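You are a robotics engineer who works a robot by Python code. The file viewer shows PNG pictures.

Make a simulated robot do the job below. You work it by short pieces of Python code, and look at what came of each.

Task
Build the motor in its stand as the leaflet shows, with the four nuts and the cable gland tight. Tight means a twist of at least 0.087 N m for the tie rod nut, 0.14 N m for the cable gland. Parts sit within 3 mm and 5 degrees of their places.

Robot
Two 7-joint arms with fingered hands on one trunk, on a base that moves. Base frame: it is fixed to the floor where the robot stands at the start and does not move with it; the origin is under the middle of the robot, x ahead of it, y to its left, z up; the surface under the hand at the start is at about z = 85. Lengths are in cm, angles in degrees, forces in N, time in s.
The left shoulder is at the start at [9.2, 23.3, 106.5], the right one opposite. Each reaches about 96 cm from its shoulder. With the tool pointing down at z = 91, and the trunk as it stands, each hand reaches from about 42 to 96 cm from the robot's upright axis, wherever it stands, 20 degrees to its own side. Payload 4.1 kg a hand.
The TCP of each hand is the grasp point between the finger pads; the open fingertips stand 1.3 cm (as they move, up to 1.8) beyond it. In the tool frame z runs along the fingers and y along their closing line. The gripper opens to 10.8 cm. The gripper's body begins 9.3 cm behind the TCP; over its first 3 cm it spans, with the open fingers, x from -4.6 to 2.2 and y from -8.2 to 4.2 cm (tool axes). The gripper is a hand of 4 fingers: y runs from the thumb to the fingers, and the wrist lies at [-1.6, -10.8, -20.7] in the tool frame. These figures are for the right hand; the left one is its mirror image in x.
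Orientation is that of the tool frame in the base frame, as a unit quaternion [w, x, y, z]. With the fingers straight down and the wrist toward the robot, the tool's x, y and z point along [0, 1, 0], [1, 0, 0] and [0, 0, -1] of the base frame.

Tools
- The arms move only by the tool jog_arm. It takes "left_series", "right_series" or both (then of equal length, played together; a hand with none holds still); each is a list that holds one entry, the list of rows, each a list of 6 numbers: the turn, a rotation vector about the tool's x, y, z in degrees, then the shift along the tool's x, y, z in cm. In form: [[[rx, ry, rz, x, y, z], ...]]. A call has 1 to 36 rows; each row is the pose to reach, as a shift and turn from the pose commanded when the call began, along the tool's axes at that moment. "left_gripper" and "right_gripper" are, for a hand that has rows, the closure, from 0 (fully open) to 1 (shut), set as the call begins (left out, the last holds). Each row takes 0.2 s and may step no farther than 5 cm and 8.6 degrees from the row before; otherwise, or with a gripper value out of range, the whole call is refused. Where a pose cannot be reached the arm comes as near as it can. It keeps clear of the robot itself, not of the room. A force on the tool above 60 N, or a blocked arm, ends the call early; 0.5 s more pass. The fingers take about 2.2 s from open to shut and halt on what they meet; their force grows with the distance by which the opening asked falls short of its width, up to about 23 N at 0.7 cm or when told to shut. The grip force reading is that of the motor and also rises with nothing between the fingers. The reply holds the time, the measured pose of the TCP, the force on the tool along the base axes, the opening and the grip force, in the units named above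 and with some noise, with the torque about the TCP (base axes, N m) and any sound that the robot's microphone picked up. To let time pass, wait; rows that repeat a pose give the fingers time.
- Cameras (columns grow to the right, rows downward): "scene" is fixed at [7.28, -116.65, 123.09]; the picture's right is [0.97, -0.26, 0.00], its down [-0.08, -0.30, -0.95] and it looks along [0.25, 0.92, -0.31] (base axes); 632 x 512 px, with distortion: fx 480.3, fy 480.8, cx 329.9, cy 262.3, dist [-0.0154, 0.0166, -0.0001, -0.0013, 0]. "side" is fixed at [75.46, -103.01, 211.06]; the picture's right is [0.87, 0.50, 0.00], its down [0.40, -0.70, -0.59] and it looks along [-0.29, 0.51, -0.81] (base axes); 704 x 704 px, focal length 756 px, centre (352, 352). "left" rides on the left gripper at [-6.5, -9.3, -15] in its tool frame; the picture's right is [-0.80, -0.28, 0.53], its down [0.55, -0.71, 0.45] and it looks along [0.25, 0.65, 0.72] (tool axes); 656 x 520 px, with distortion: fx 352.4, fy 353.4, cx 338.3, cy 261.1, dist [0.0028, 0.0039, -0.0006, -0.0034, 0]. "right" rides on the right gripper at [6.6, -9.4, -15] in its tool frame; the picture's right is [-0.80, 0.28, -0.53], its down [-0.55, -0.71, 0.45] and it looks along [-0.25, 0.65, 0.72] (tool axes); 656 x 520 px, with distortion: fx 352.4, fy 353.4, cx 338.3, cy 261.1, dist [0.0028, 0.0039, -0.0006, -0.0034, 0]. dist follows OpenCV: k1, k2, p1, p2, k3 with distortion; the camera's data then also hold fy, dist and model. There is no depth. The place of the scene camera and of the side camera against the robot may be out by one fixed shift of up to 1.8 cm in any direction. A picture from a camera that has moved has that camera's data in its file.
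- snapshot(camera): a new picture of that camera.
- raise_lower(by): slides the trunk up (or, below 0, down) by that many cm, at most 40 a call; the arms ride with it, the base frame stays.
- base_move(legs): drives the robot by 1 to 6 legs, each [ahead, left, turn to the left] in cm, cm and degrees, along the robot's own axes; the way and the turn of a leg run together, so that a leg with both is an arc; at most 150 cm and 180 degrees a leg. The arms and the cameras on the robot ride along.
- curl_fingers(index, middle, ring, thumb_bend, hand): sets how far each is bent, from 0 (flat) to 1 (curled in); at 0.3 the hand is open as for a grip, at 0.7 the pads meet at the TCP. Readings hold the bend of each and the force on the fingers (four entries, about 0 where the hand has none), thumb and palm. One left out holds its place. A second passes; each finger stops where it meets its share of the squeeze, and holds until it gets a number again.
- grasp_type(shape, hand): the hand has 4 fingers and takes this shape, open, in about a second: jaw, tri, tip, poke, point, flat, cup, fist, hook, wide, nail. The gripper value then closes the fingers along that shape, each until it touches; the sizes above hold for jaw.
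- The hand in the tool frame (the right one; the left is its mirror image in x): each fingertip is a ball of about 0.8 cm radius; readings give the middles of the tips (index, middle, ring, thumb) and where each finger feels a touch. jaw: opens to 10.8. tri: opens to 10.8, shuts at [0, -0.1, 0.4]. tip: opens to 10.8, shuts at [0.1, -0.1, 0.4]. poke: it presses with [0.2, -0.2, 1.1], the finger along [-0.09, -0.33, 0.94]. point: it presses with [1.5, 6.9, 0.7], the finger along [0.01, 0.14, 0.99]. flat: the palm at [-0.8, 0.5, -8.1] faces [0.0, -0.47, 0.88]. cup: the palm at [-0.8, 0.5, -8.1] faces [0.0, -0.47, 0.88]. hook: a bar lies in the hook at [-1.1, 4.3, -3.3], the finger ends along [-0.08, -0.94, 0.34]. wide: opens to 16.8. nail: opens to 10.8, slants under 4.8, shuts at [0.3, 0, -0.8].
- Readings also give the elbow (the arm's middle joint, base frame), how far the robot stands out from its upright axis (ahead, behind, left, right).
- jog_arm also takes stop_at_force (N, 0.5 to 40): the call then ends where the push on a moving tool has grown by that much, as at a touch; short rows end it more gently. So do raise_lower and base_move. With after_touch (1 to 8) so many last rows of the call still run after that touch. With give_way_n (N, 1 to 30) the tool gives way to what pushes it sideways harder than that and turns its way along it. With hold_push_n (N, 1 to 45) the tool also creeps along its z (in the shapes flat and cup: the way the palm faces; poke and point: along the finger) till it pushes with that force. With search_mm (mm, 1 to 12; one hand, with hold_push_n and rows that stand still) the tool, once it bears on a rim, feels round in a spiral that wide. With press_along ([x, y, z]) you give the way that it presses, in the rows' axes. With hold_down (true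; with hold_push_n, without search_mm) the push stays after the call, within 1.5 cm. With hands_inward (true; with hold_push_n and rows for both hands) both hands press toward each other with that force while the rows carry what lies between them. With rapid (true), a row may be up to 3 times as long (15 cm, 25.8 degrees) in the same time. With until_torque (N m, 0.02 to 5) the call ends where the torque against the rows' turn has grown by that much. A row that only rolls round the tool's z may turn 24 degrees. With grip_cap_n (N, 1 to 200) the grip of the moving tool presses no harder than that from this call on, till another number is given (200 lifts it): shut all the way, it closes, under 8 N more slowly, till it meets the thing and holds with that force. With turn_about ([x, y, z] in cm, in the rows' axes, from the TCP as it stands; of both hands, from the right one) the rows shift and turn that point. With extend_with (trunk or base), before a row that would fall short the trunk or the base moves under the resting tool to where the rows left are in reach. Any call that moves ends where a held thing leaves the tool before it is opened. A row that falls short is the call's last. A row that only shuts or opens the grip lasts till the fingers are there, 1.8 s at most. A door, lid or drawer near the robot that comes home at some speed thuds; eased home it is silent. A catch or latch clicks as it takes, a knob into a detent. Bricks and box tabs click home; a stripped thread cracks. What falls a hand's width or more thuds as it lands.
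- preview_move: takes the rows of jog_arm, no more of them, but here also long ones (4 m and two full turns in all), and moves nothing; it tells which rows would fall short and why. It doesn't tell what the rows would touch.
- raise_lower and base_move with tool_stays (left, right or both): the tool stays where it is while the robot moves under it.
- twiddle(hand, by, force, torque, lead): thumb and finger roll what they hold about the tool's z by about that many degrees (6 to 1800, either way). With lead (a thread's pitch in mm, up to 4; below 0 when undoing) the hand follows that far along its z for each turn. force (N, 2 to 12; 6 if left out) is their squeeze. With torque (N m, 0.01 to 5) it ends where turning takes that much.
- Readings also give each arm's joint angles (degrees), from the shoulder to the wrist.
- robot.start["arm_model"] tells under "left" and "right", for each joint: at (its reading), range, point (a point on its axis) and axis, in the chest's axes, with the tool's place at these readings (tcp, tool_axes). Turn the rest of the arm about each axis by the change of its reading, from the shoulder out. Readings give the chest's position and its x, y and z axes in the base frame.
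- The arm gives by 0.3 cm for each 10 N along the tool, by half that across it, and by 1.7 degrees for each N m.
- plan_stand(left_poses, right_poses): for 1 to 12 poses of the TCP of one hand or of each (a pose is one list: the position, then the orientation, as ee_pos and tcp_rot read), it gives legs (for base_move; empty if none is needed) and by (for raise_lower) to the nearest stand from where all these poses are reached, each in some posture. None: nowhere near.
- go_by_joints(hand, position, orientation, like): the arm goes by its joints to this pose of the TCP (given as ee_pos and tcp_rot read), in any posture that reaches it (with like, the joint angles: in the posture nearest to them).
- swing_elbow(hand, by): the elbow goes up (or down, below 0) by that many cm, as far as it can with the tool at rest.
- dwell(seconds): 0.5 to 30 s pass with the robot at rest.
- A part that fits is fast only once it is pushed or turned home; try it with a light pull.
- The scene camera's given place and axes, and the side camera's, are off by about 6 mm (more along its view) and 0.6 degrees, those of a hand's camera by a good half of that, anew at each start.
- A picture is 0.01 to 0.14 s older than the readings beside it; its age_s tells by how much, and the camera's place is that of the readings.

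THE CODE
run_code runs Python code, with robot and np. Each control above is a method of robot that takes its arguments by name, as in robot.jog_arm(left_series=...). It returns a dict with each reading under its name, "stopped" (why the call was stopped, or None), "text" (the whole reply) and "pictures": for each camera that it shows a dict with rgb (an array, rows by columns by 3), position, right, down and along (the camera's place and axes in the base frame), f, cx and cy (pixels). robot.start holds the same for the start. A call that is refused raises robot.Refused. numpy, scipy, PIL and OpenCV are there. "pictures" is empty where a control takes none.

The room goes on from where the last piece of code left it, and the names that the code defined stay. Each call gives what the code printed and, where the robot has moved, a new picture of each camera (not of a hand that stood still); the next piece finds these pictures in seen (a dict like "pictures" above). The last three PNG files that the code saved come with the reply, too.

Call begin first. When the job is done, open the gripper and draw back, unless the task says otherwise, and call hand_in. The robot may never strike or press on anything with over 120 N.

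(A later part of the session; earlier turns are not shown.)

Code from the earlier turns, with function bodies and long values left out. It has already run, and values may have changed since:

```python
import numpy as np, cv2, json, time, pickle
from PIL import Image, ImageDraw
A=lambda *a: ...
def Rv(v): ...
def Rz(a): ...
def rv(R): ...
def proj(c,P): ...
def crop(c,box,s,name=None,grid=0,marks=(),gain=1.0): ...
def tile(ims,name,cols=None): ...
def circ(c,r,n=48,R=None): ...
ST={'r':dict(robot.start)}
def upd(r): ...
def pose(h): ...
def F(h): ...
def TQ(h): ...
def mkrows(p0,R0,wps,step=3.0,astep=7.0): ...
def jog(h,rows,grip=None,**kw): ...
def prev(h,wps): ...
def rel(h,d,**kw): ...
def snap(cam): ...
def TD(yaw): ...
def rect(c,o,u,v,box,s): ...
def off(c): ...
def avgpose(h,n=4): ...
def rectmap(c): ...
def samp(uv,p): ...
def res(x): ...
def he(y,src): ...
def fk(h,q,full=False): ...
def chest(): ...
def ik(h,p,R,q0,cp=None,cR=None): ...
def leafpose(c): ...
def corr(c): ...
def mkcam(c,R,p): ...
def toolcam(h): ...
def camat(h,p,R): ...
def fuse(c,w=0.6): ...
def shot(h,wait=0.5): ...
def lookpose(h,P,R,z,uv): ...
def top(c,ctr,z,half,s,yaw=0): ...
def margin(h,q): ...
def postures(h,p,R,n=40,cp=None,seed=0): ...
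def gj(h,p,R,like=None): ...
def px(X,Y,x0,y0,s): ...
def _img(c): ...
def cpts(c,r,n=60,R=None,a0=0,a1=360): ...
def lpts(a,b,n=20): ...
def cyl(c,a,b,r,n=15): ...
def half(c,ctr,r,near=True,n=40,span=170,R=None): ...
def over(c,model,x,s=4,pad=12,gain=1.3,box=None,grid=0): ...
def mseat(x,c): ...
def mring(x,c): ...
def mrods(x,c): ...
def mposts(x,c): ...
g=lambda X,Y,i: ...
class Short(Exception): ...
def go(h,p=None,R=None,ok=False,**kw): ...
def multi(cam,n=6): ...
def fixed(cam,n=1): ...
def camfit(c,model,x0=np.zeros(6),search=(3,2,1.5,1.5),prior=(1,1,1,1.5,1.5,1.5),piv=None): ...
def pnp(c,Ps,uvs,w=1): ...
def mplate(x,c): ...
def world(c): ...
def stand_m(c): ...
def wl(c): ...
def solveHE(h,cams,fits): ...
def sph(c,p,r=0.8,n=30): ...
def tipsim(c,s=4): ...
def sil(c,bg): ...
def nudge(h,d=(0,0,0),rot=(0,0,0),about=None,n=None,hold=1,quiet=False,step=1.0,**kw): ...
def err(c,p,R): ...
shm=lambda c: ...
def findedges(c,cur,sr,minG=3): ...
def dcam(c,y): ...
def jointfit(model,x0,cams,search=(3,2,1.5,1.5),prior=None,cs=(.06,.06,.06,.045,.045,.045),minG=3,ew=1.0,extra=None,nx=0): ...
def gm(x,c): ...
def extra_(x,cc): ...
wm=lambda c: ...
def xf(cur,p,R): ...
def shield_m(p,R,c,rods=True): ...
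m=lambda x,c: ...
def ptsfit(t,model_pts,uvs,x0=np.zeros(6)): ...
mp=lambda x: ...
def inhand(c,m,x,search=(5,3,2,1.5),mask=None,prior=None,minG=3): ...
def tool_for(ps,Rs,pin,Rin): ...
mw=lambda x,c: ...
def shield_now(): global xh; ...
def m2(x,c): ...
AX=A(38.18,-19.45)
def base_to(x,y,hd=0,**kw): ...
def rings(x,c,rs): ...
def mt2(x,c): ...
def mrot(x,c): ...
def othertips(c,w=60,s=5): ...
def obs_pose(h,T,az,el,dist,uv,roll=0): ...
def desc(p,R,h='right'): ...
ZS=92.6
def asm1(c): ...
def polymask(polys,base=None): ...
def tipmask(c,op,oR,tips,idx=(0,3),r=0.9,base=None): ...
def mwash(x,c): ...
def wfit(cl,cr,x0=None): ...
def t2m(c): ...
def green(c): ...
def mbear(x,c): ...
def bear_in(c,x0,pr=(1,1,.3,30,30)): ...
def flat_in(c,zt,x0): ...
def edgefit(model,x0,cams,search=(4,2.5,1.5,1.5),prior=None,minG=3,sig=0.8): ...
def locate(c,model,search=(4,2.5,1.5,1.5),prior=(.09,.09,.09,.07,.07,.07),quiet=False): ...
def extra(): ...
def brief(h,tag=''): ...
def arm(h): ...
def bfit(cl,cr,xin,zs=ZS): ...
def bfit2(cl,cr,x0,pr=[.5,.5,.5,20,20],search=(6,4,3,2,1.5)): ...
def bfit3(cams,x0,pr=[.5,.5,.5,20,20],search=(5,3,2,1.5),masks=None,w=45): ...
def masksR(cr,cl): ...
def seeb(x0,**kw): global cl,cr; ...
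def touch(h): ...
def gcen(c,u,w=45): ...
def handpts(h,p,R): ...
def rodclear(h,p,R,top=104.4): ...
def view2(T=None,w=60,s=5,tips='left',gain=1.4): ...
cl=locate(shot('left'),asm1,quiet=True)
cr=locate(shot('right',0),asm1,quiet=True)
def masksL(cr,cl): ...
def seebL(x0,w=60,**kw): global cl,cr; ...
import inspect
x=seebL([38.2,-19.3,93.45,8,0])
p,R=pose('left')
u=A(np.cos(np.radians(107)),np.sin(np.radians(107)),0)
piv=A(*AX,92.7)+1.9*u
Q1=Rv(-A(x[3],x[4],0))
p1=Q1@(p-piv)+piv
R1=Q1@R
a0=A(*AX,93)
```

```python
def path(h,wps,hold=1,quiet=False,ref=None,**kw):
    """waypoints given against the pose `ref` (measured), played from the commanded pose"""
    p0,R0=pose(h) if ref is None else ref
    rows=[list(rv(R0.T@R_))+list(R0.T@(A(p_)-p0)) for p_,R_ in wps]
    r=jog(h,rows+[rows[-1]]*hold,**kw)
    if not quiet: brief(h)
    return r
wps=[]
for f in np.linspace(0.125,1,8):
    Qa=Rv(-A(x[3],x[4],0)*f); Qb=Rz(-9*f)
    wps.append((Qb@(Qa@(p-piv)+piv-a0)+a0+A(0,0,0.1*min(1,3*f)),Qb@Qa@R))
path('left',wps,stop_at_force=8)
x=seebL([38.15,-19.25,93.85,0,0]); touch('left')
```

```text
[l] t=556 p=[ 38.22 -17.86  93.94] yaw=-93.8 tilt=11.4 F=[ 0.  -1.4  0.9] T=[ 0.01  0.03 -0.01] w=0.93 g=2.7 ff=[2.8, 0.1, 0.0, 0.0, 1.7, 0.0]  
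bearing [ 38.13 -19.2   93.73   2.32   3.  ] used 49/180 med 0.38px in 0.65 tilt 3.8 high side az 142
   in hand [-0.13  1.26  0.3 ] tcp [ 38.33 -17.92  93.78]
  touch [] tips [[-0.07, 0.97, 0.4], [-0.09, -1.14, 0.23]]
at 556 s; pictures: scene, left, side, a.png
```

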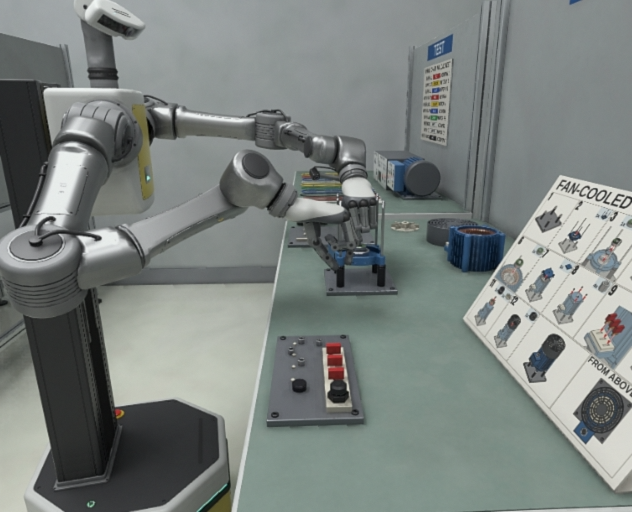

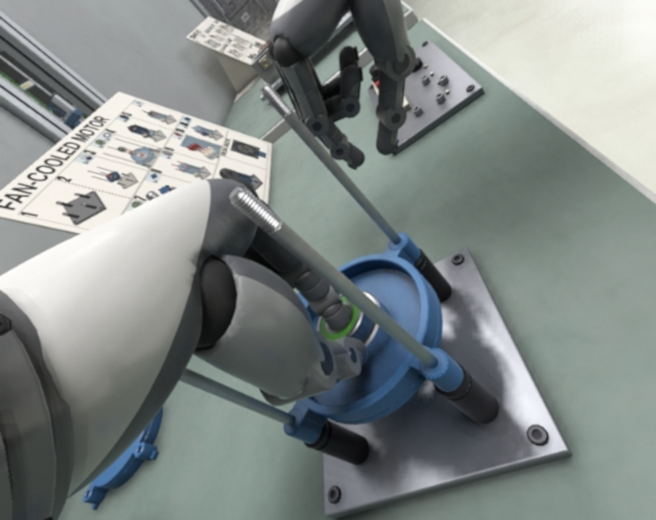

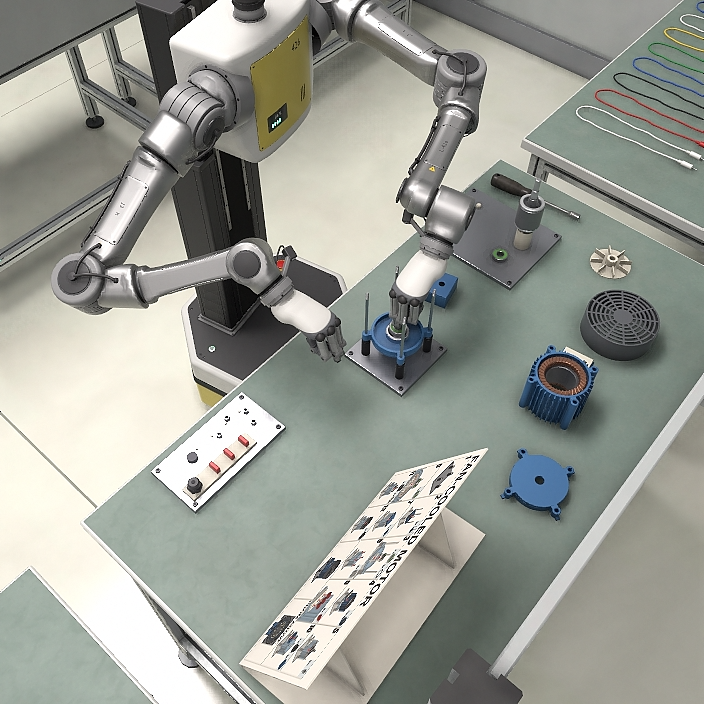

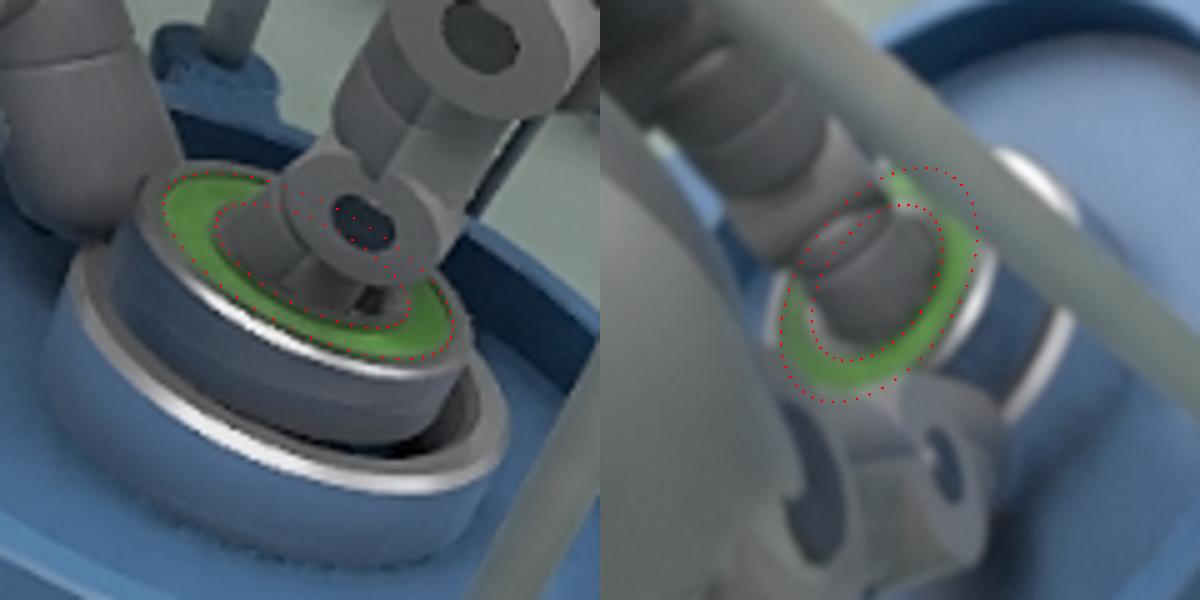

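```python
print(rodclear('left',cl['tp'],cl['tR']))
nudge('left',(0.08,-0.26,0.03),(-1,-1,0),about=x[:3],n=4,stop_at_force=6)
x=seebL([38.2,-19.45,93.75,1,2]); touch('left'); print(rodclear('left',cl['tp'],cl['tR']))
```

```text
[0.45 0.55 3.47 2.97]
[l] t=558 p=[ 38.21 -17.95  93.87] yaw=-93.9 tilt=12.7 F=[0.2 1.4 1.8] T=[ 0.08  0.02 -0.03] w=0.97 g=4.3 ff=[2.8, 0.1, 0.0, 0.1, 3.5, 0.0]  
bearing [ 38.19 -19.29  93.77   1.71   2.29] used 47/180 med 0.22px in 0.77 tilt 2.9 high side az 143
   in hand [-0.15  1.15  0.29] tcp [ 38.41 -18.12  93.81]
  touch [] tips [[-0.07, 0.97, 0.4], [-0.09, -1.14, 0.23]]
[0.5  0.5  3.44 2.86]
at 558 s; pictures: scene, side, a.png
```

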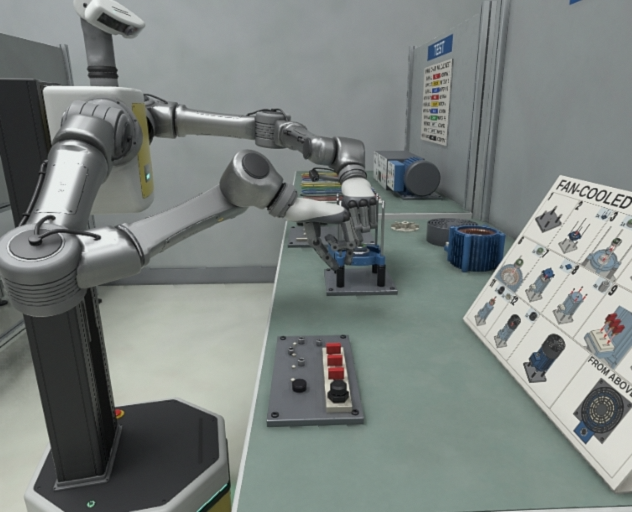

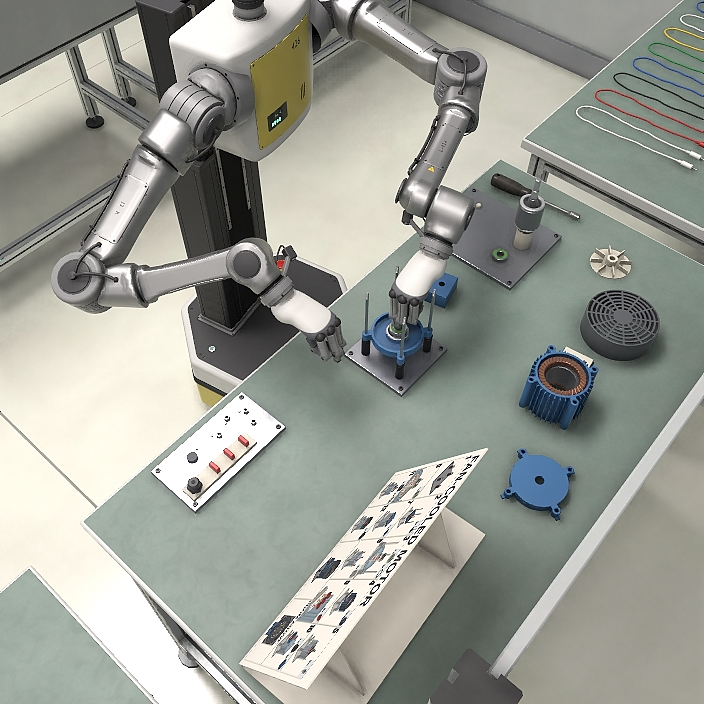

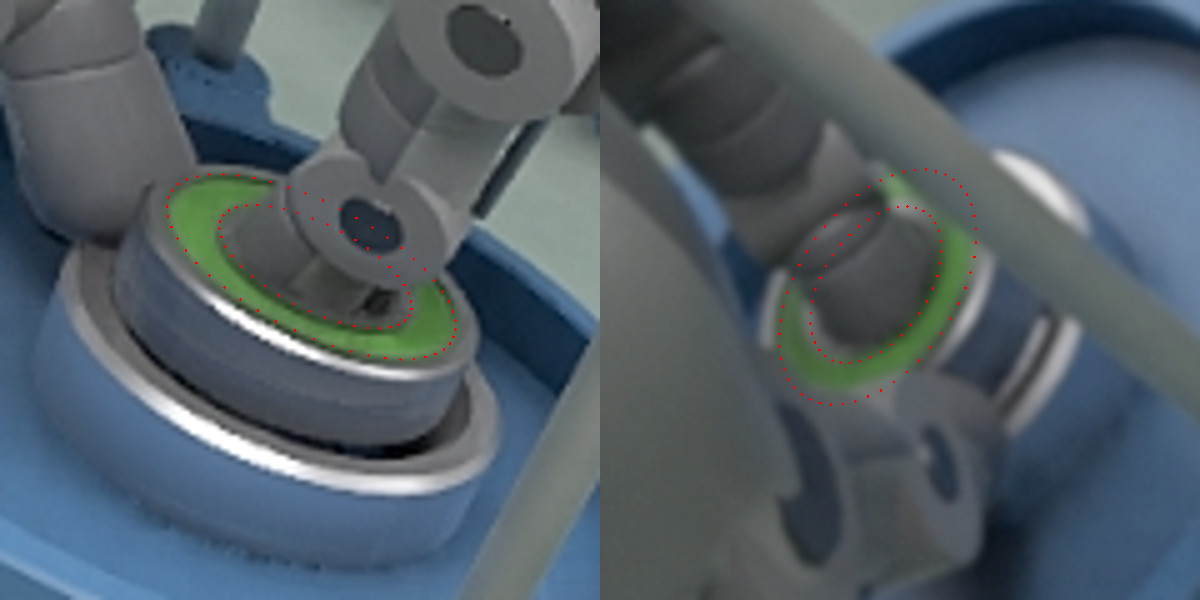

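```python
nudge('left',(0,0,0.04),(2.6,0,0),about=(38.3,-17.4,92.7),n=3,stop_at_force=6,quiet=True)
nudge('left',(0.08,-0.17,0),n=3,stop_at_force=6)
x=seebL([38.28,-19.5,93.7,4,2]); touch('left'); n=Rv([x[3],x[4],0])[:,2]; print('bottom centre',x[:3]-1.1*n-A(*AX,ZS))
```

```text
[l] t=561 p=[ 38.26 -18.25  93.97] yaw=-93.9 tilt=9.9 F=[-0.1  2.7  0.4] T=[ 0.07 -0.02  0.03] w=0.76 g=7.2 ff=[3.4, 0.0, 0.0, 0.1, 6.7, 0.0]  
bearing [ 38.19 -19.23  93.82   2.41   2.57] used 35/180 med 0.36px in 0.71 tilt 3.5 high side az 137
   in hand [-0.26  0.95  0.13] tcp [ 38.51 -18.29  93.81]
  touch [] tips [[-0.2, 0.68, 0.29], [-0.07, -1.17, 0.17]]
bottom centre [-0.04  0.26  0.12]
at 562 s; pictures: scene, side, a.png
```

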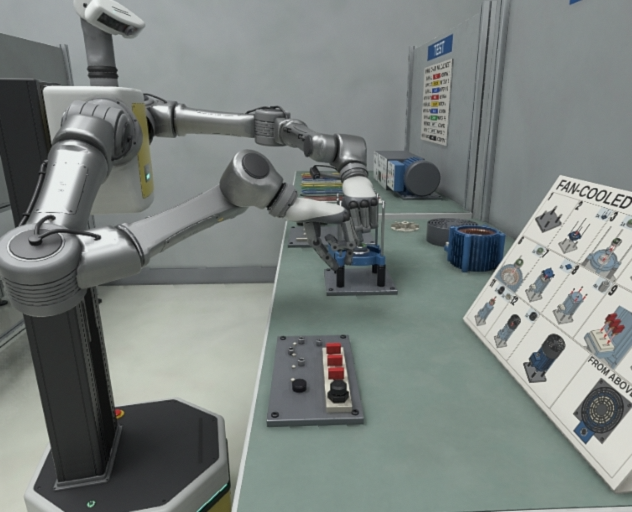

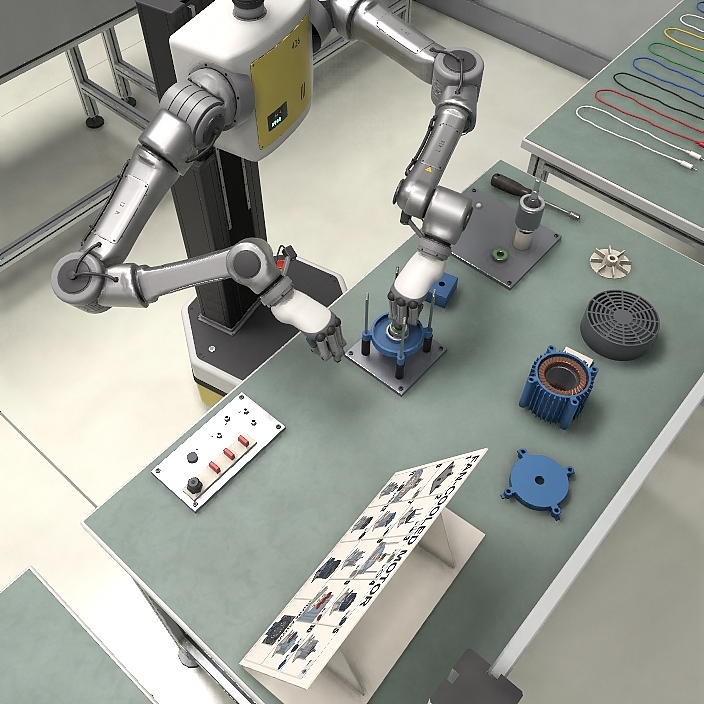

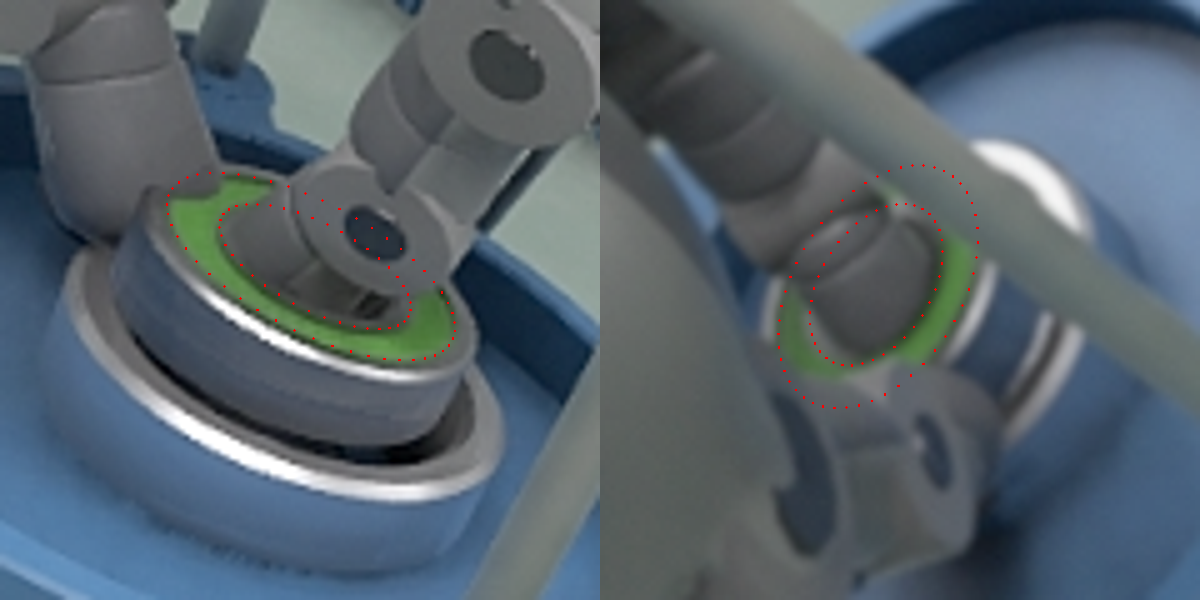

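```python
r=upd(robot.dwell(seconds=1.0)); print('\n'.join(l for l in r['text'].split('\n') if l.startswith('left')))
p,R=cl['tp'],cl['tR']
for t in A(r['left_fingertips']): print(p+R@t-A(*AX,ZS))
ims=[]
for c in (cr,cl):
    u=proj(c,A(*AX,93.0)); ims.append(crop(c,(*(u-60),*(u+60)),6,gain=1.6,marks=[(proj(c,circ(A(*AX,ZS),1.81,60)),(255,255,0)),proj(c,circ(x[:3]-1.1*n,1.75,60,Rv([x[3],x[4],0])))]))
tile(ims,'a.png')
```

```text
left_ee_pos: [38.27, -18.27, 93.94]
left_tcp_rot: [0.082, 0.996, -0.032, 0.026]
left_wrist_force: [-1.0, 2.0, 0.1]
left_mean force: [-0.41, 2.73, 0.16]
left_torque: [0.04, -0.02, 0.02]
left_gripper_width: 0.9
left_grip_force: 6.5
left_shape: tip
left_bend: [0.7, 1.0, 1.0, 0.66]
left_finger forces: [4.1, 0.0, 0.1, 0.0, 6.8, 0.0]
left_fingertips: [[-0.2, 0.68, 0.29], [0.97, -0.16, -6.34], [2.71, -0.5, -7.01], [-0.07, -1.17, 0.17]]
left_touch: [[-0.14, 0.29, 0.13], -, -, [-0.05, -0.96, 0.73]]
left_joint angles: [89.6, 6.1, -78.1, 72.2, 96.7, -38.1, -16.6]
left_elbow: [26.17, 27.24, 117.17]
[0.09 0.46 1.02]
[1.01 2.3  7.49]
[2.73 2.64 8.19]
[0.34 2.29 0.85]
at 563 s; pictures: scene, side, a.png
```

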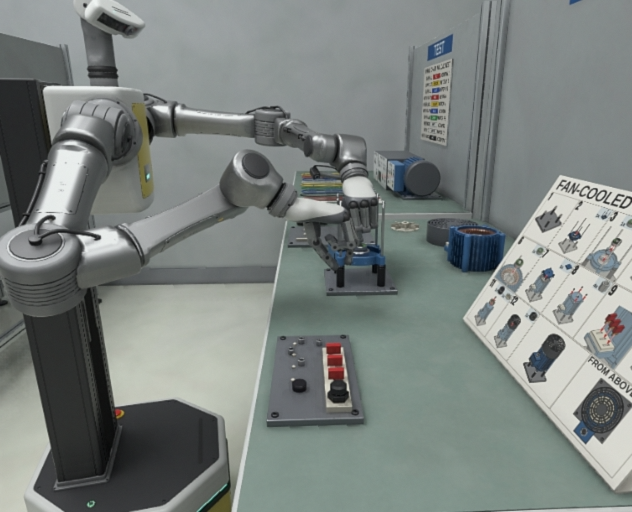

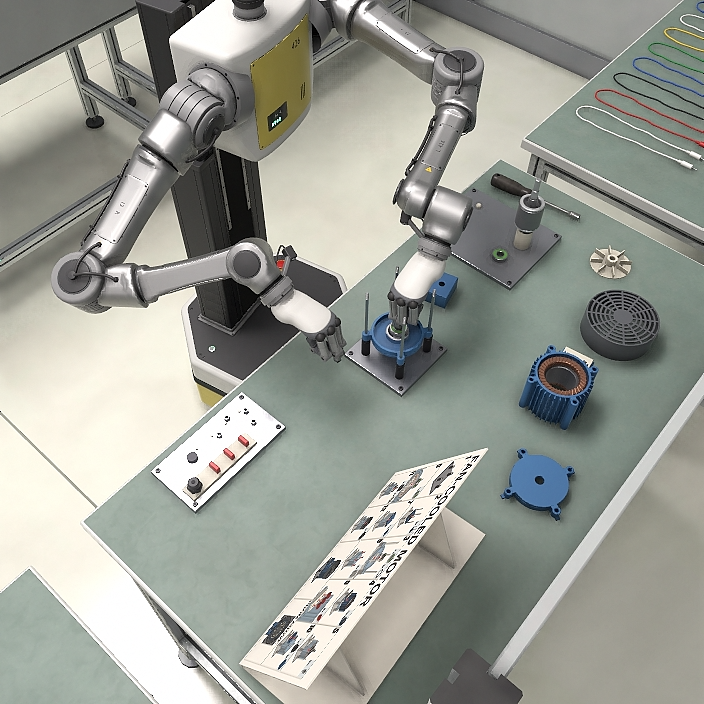

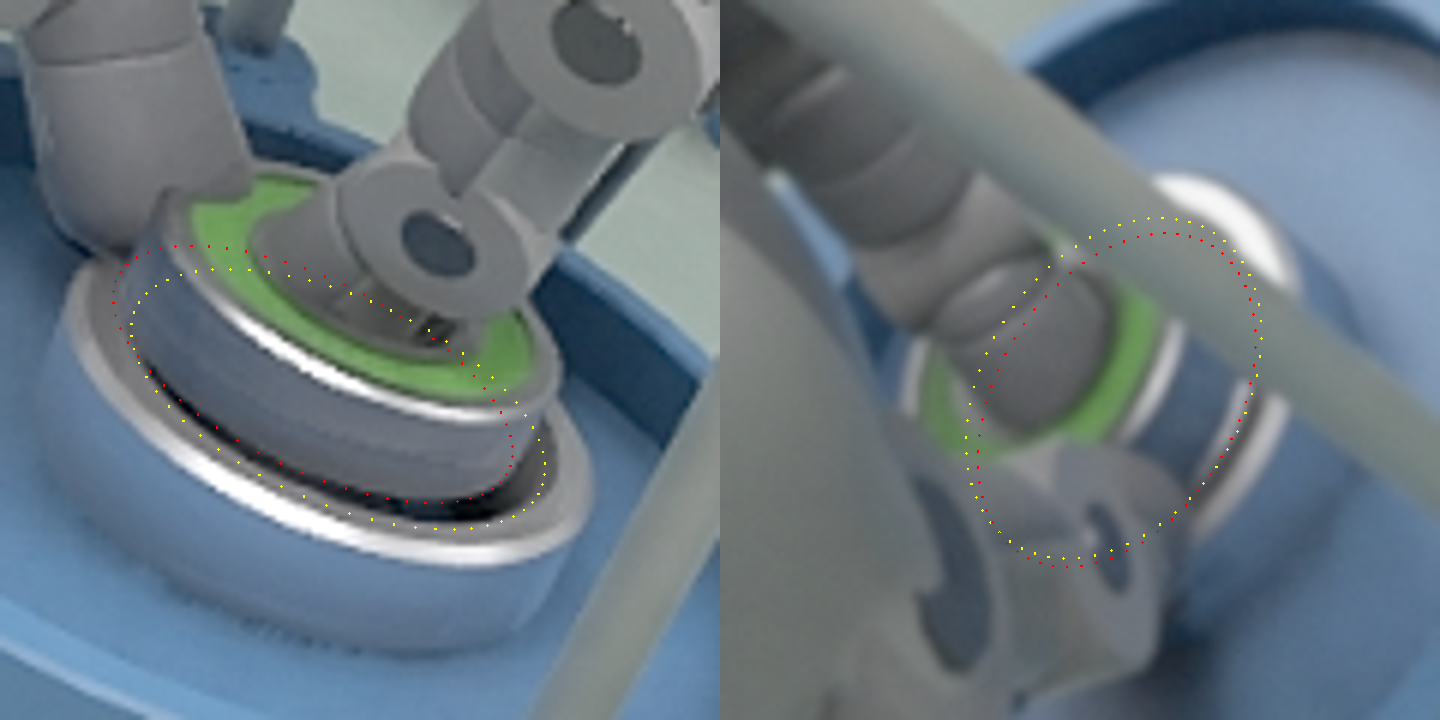

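```python
def seeL(x0):
    global x,n
    x=seebL(x0); n=Rv([x[3],x[4],0])[:,2]; print('   bottom centre',x[:3]-1.1*n-A(*AX,ZS),'rods',rodclear('left',cl['tp'],cl['tR']))
def mF(h,s=0.8):
    r=upd(robot.dwell(seconds=s)); print('  meanF',r[h+'_mean force'],'ff',r[h+'_finger forces'],'w',r[h+'_gripper_width']); touch(h); return A(r[h+'_mean force'])
nudge('left',(0,0.03,0.3),n=3); mF('left')
seeL([38.22,-19.35,94.1,3,2.5])
```

```text
[l] t=563 p=[ 38.28 -18.1   94.06] yaw=-93.9 tilt=9.9 F=[ 1.2  1.4 -0.9] T=[ 0.01 -0.01  0.01] w=0.52 g=7.0 ff=[4.1, 0.1, 0.1, 0.2, 5.8, 0.1]  
  meanF [0.43, 2.99, -1.27] ff [4.2, 0.0, 0.0, 0.0, 5.8, 0.0] w 0.5
  touch [' [[-0.14, 0.37, 0.3], -, -, [0.01, -0.95, 0.77]]'] tips [[-0.2, 0.83, 0.42], [-0.04, -1.12, 0.28]]
bearing [ 38.46 -19.3   93.85   4.31  11.88] used 18/180 med 0.18px in 0.67 tilt 12.6 high side az 160
   in hand [0.03 0.98 0.26] tcp [ 38.48 -18.3   93.95]
   bottom centre [0.05 0.23 0.18] rods [0.56 0.58 3.36 2.45]
at 565 s; pictures: scene, left, side, a.png
```

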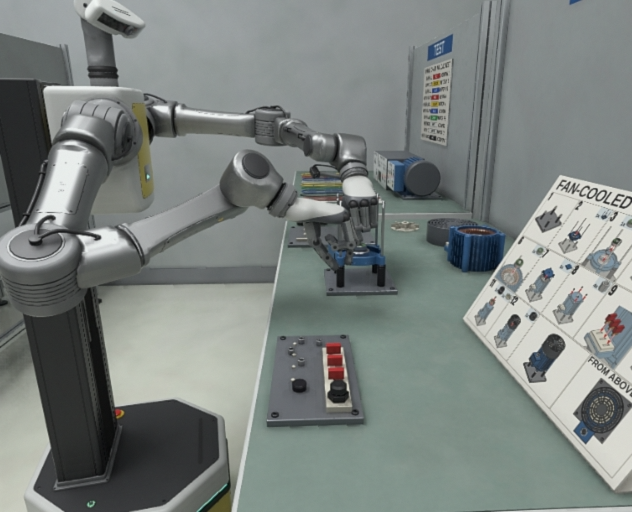

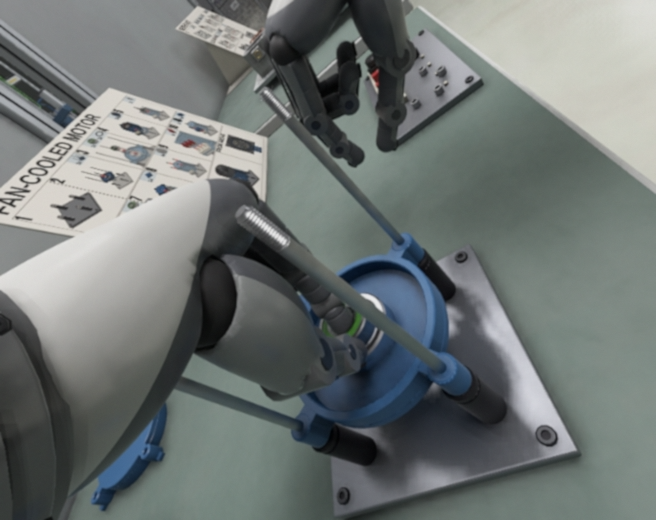

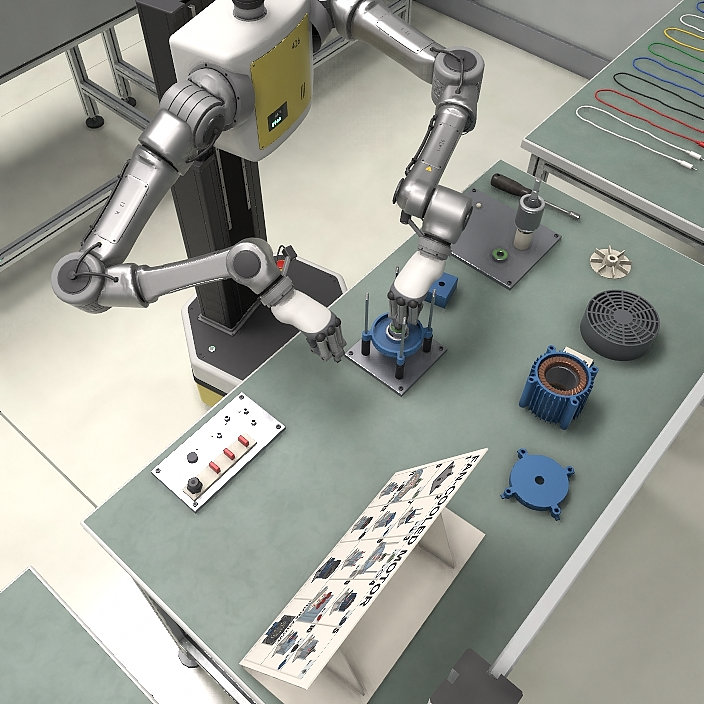

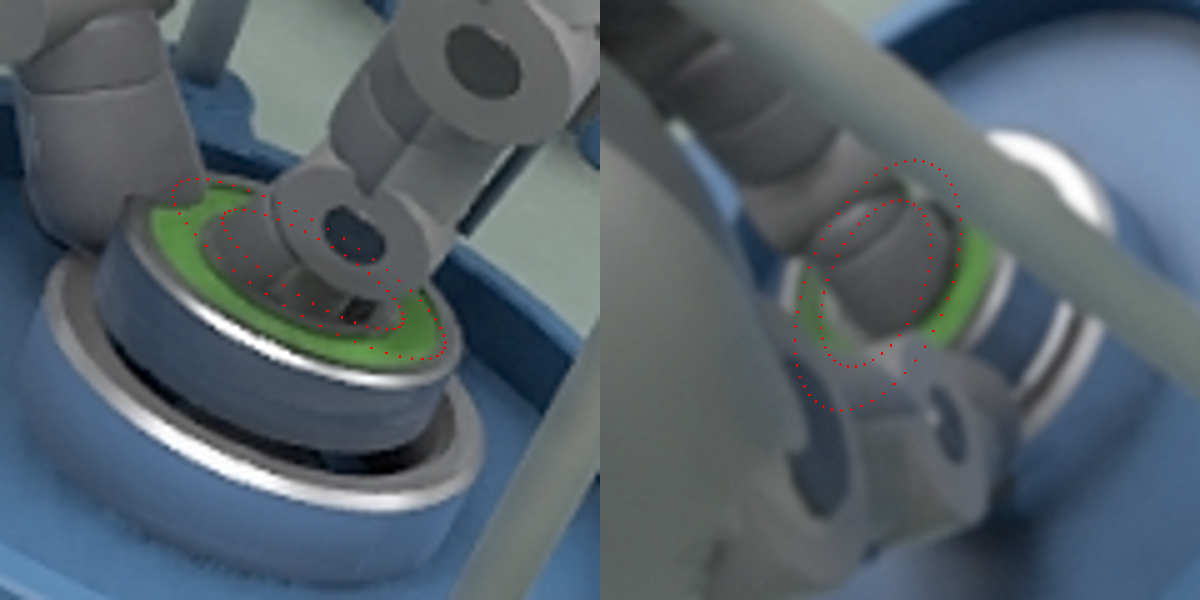

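```python
cr=locate(shot('right',0),asm1,quiet=True); c=multi('right',5); cr['rgb']=c['rgb']; cr.pop('_f',None)
u=proj(cr,A(38.4,-17.6,93.0))
p,R=cl['tp'],cl['tR']; tt=A(ST['r']['left_fingertips'])
im1=crop(cr,(*(u-32),*(u+32)),11,gain=1.6,marks=[proj(cr,p+R@tt[3]),(proj(cr,p+R@A(0.01,-0.95,0.77)),(0,255,255)),proj(cr,p+R@tt[0])])
u=proj(cr,A(*AX,95)); im2=crop(cr,(*(u-117),*(u+117)),3,gain=1.4)
tile([im1,im2],'a.png'); print(p+R@A(0.01,-0.95,0.77)-A(*AX,ZS), p+R@tt[3]-A(*AX,ZS), p+R@tt[0]-A(*AX,ZS))
x=bfit3([cr,cl],[38.2,-19.2,93.9,3,1],masks=masksL(cr,cl),w=60); Image.open('a.png').save('b.png'); tile([im1,im2],'a.png')
```

```text
[0.41 1.96 0.43] [0.35 2.21 0.89] [0.06 0.28 1.05]
bearing [ 38.28 -19.21  93.78   2.76   2.79] used 31/180 med 0.22px in 0.84 tilt 3.9 high side az 135
at 565 s; pictures: b.png, a.png
```

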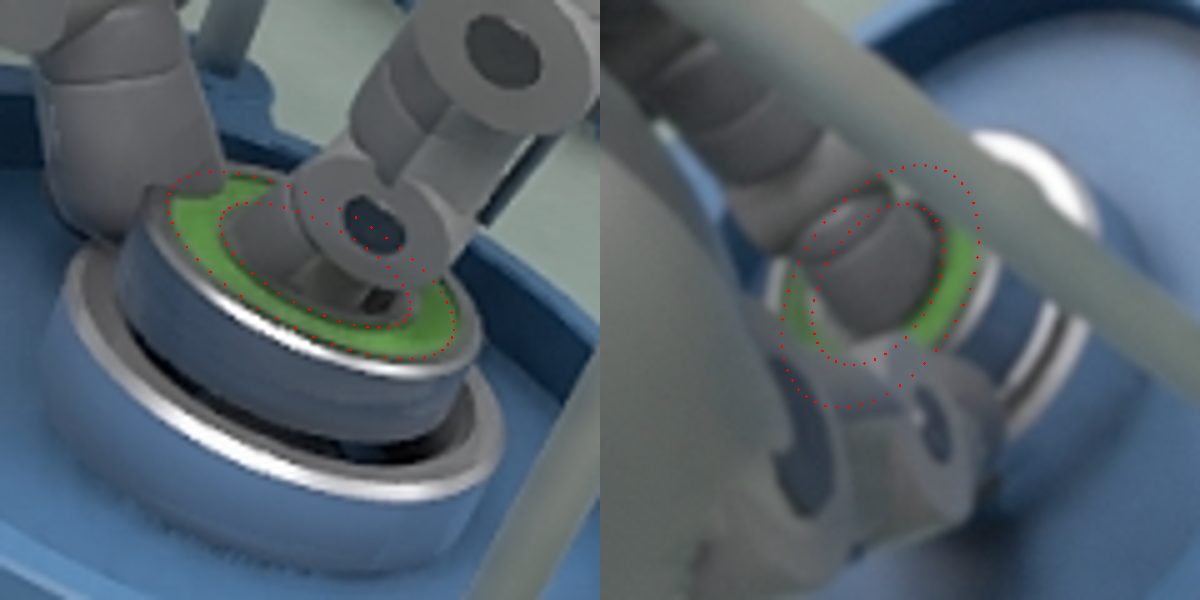

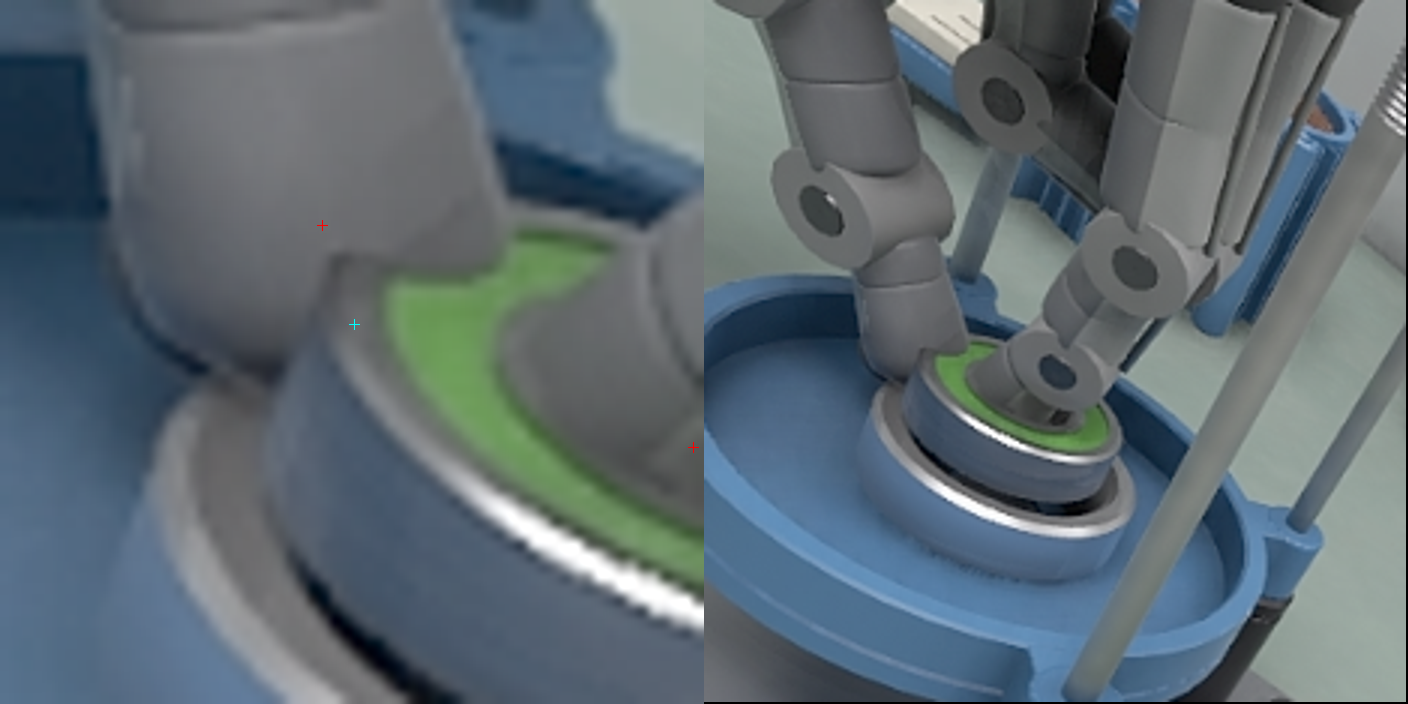

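```python
nudge('left',(0,0.15,0.05),n=2,quiet=True); mF('left',0.6)
nudge('left',(0,0.0,0.4),n=4); mF('left')
seeL([38.28,-19.2,94.25,3,2.5])
```

```text
meanF [-0.54, -0.22, -0.51] ff [2.5, 0.0, 0.0, 0.0, 1.7, 0.0] w 0.77
  touch [' [[-0.03, 0.48, 0.3], -, -, [0.02, -0.59, 0.3]]'] tips [[-0.13, 0.87, 0.42], [-0.04, -0.96, 0.16]]
[l] t=568 p=[ 38.27 -18.14  94.52] yaw=-94.1 tilt=10.0 F=[ 0.5  0.9 -0.6] T=[0.02 0.01 0.  ] w=0.77 g=3.3 ff=[2.3, 0.1, 0.0, 0.0, 1.8, 0.0]  
  meanF [0.31, -0.15, -0.7] ff [2.4, 0.1, 0.0, 0.0, 1.8, 0.1] w 0.77
  touch [' [[-0.15, 0.53, 0.35], -, -, [0.01, -0.59, 0.32]]'] tips [[-0.13, 0.87, 0.42], [-0.04, -0.96, 0.16]]
bearing [ 38.26 -19.31  94.28   6.92   2.56] used 36/180 med 0.23px in 0.72 tilt 7.4 high side az 110
   in hand [-0.17  1.07  0.34] tcp [ 38.48 -18.2   94.46]
   bottom centre [0.03 0.28 0.59] rods [0.57 0.57 3.39 2.55]
at 569 s; pictures: scene, left, side, a.png
```

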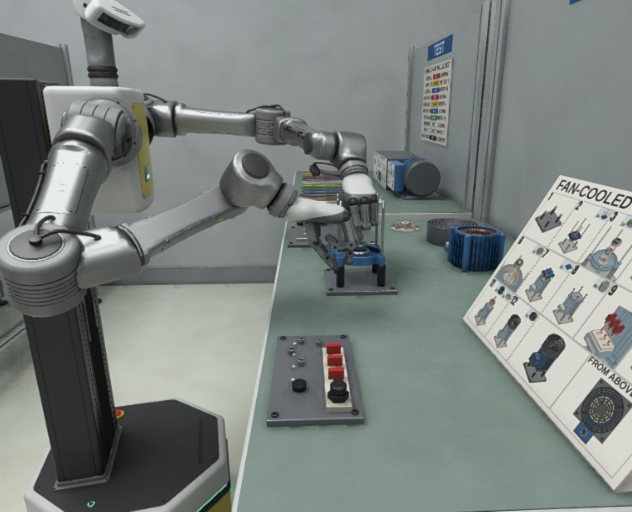

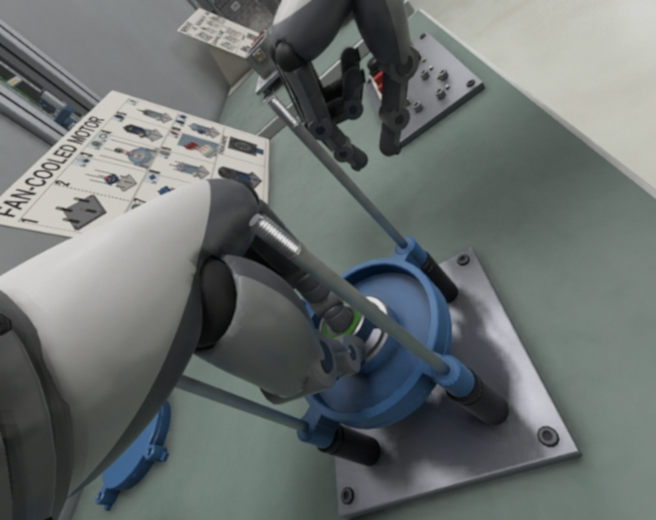

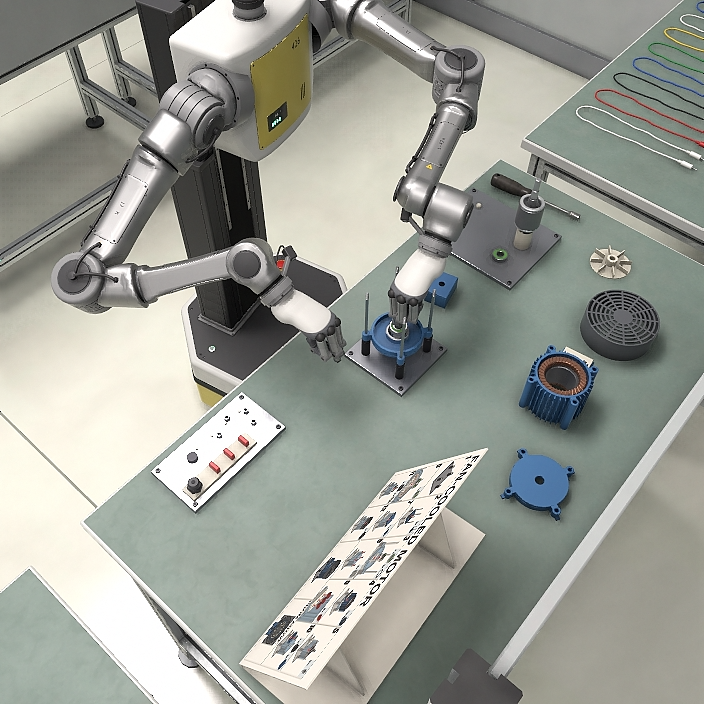

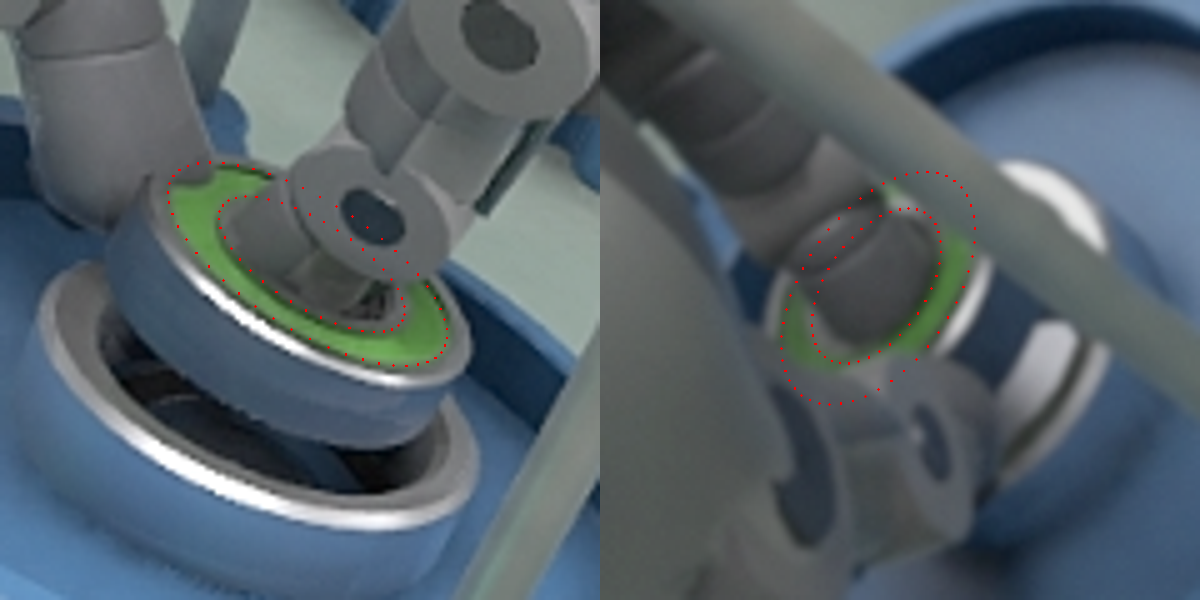

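```python
nudge('left',(-0.03,-0.27,0),n=2,quiet=True); nudge('left',(0,0,-0.28),n=2)
mF('left',0.6); seeL([38.23,-19.58,94.0,7,2.5])
```

```text
[l] t=570 p=[ 38.38 -18.39  94.27] yaw=-94.1 tilt=10.0 F=[-0.5  0.1  0.7] T=[-0.01  0.01  0.  ] w=0.77 g=3.1 ff=[2.3, 0.0, 0.0, 0.0, 2.2, 0.0]  
  meanF [-0.02, -0.37, -0.45] ff [2.3, 0.0, 0.0, 0.0, 2.0, 0.0] w 0.77
  touch [' [[-0.11, 0.49, 0.36], -, -, [-0.04, -0.56, 0.42]]'] tips [[-0.13, 0.87, 0.42], [-0.04, -0.96, 0.16]]
bearing [ 38.48 -19.53  93.87   7.61   1.92] used 28/180 med 0.18px in 0.89 tilt 7.9 high side az 104
   in hand [0.03 0.97 0.42] tcp [ 38.5  -18.51  94.13]
   bottom centre [0.26 0.07 0.18] rods [0.53 0.61 3.32 2.25]
at 571 s; pictures: scene, side, a.png
```

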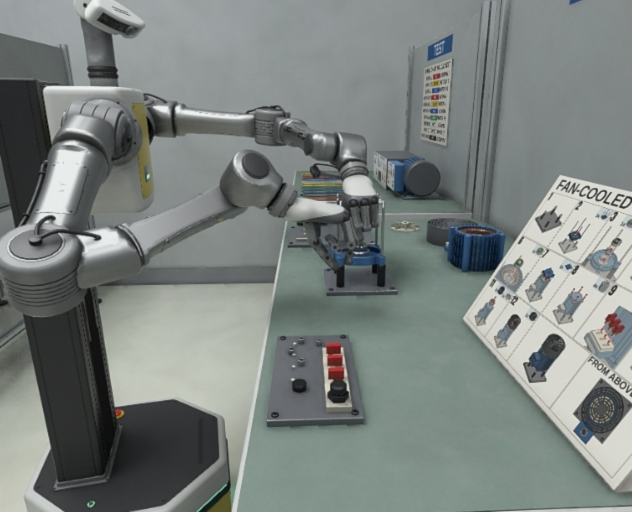

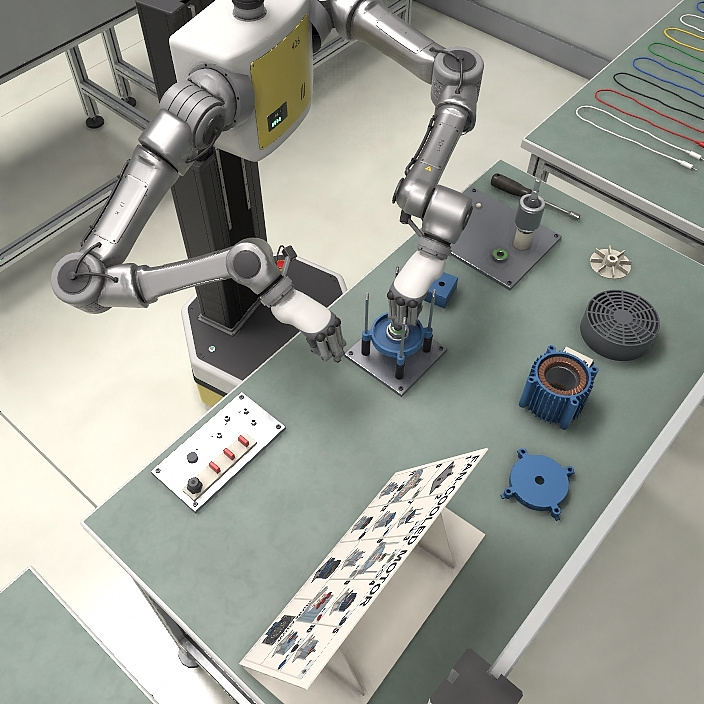

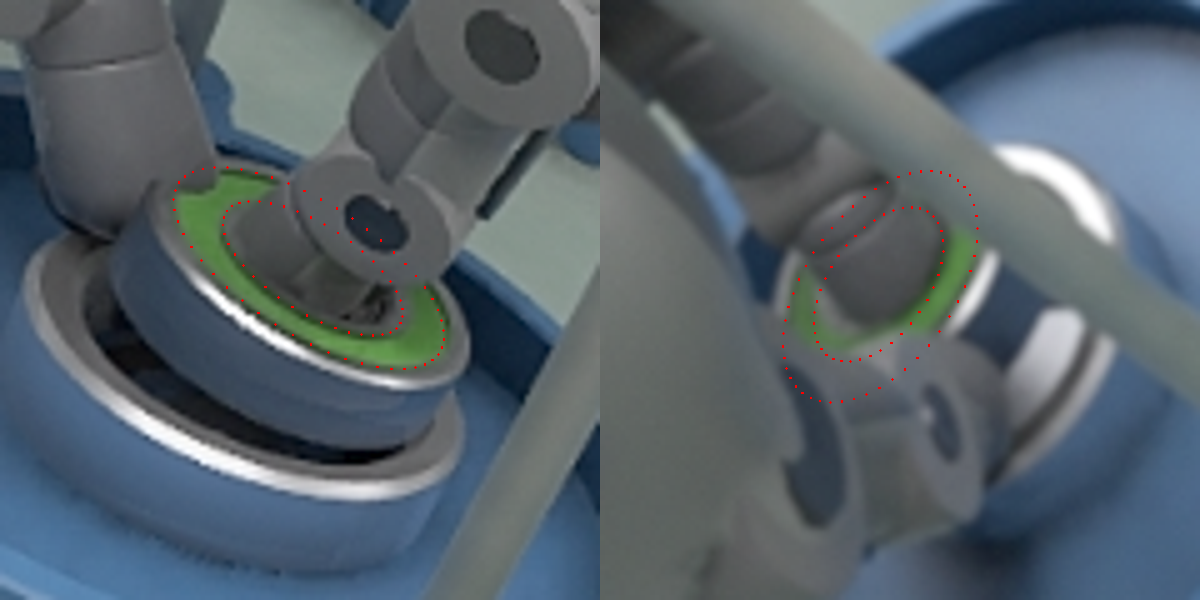

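```python
nudge('left',(-0.09,0.02,0),n=1,quiet=True); nudge('left',(0,0,-0.24),n=3)
mF('left',0.8); seeL([38.22,-19.55,93.75,7.5,2])
```

```text
[l] t=574 p=[ 38.3  -18.22  94.02] yaw=-93.9 tilt=9.9 F=[-0.8  3.1  3.6] T=[0.08 0.   0.02] w=0.55 g=5.2 ff=[4.1, 0.1, 0.0, 0.1, 8.9, 0.1]  
  meanF [-0.85, 2.61, 3.33] ff [5.1, 0.1, 0.0, 0.1, 9.3, 0.0] w 0.75
  touch [' [[-0.05, 0.35, 0.3], -, -, [0.13, -0.81, 0.74]]'] tips [[-0.13, 0.8, 0.38], [-0.1, -1.0, 0.21]]
bearing [ 37.95 -19.53  93.89  14.19   1.9 ] used 25/180 med 0.64px in 0.48 tilt 14.3 high side az 98
   in hand [-0.36  1.15  0.3 ] tcp [ 38.37 -18.37  94.02]
   bottom centre [-0.26  0.19  0.23] rods [0.67 0.48 3.24 2.41]
at 575 s; pictures: scene, side, a.png
```

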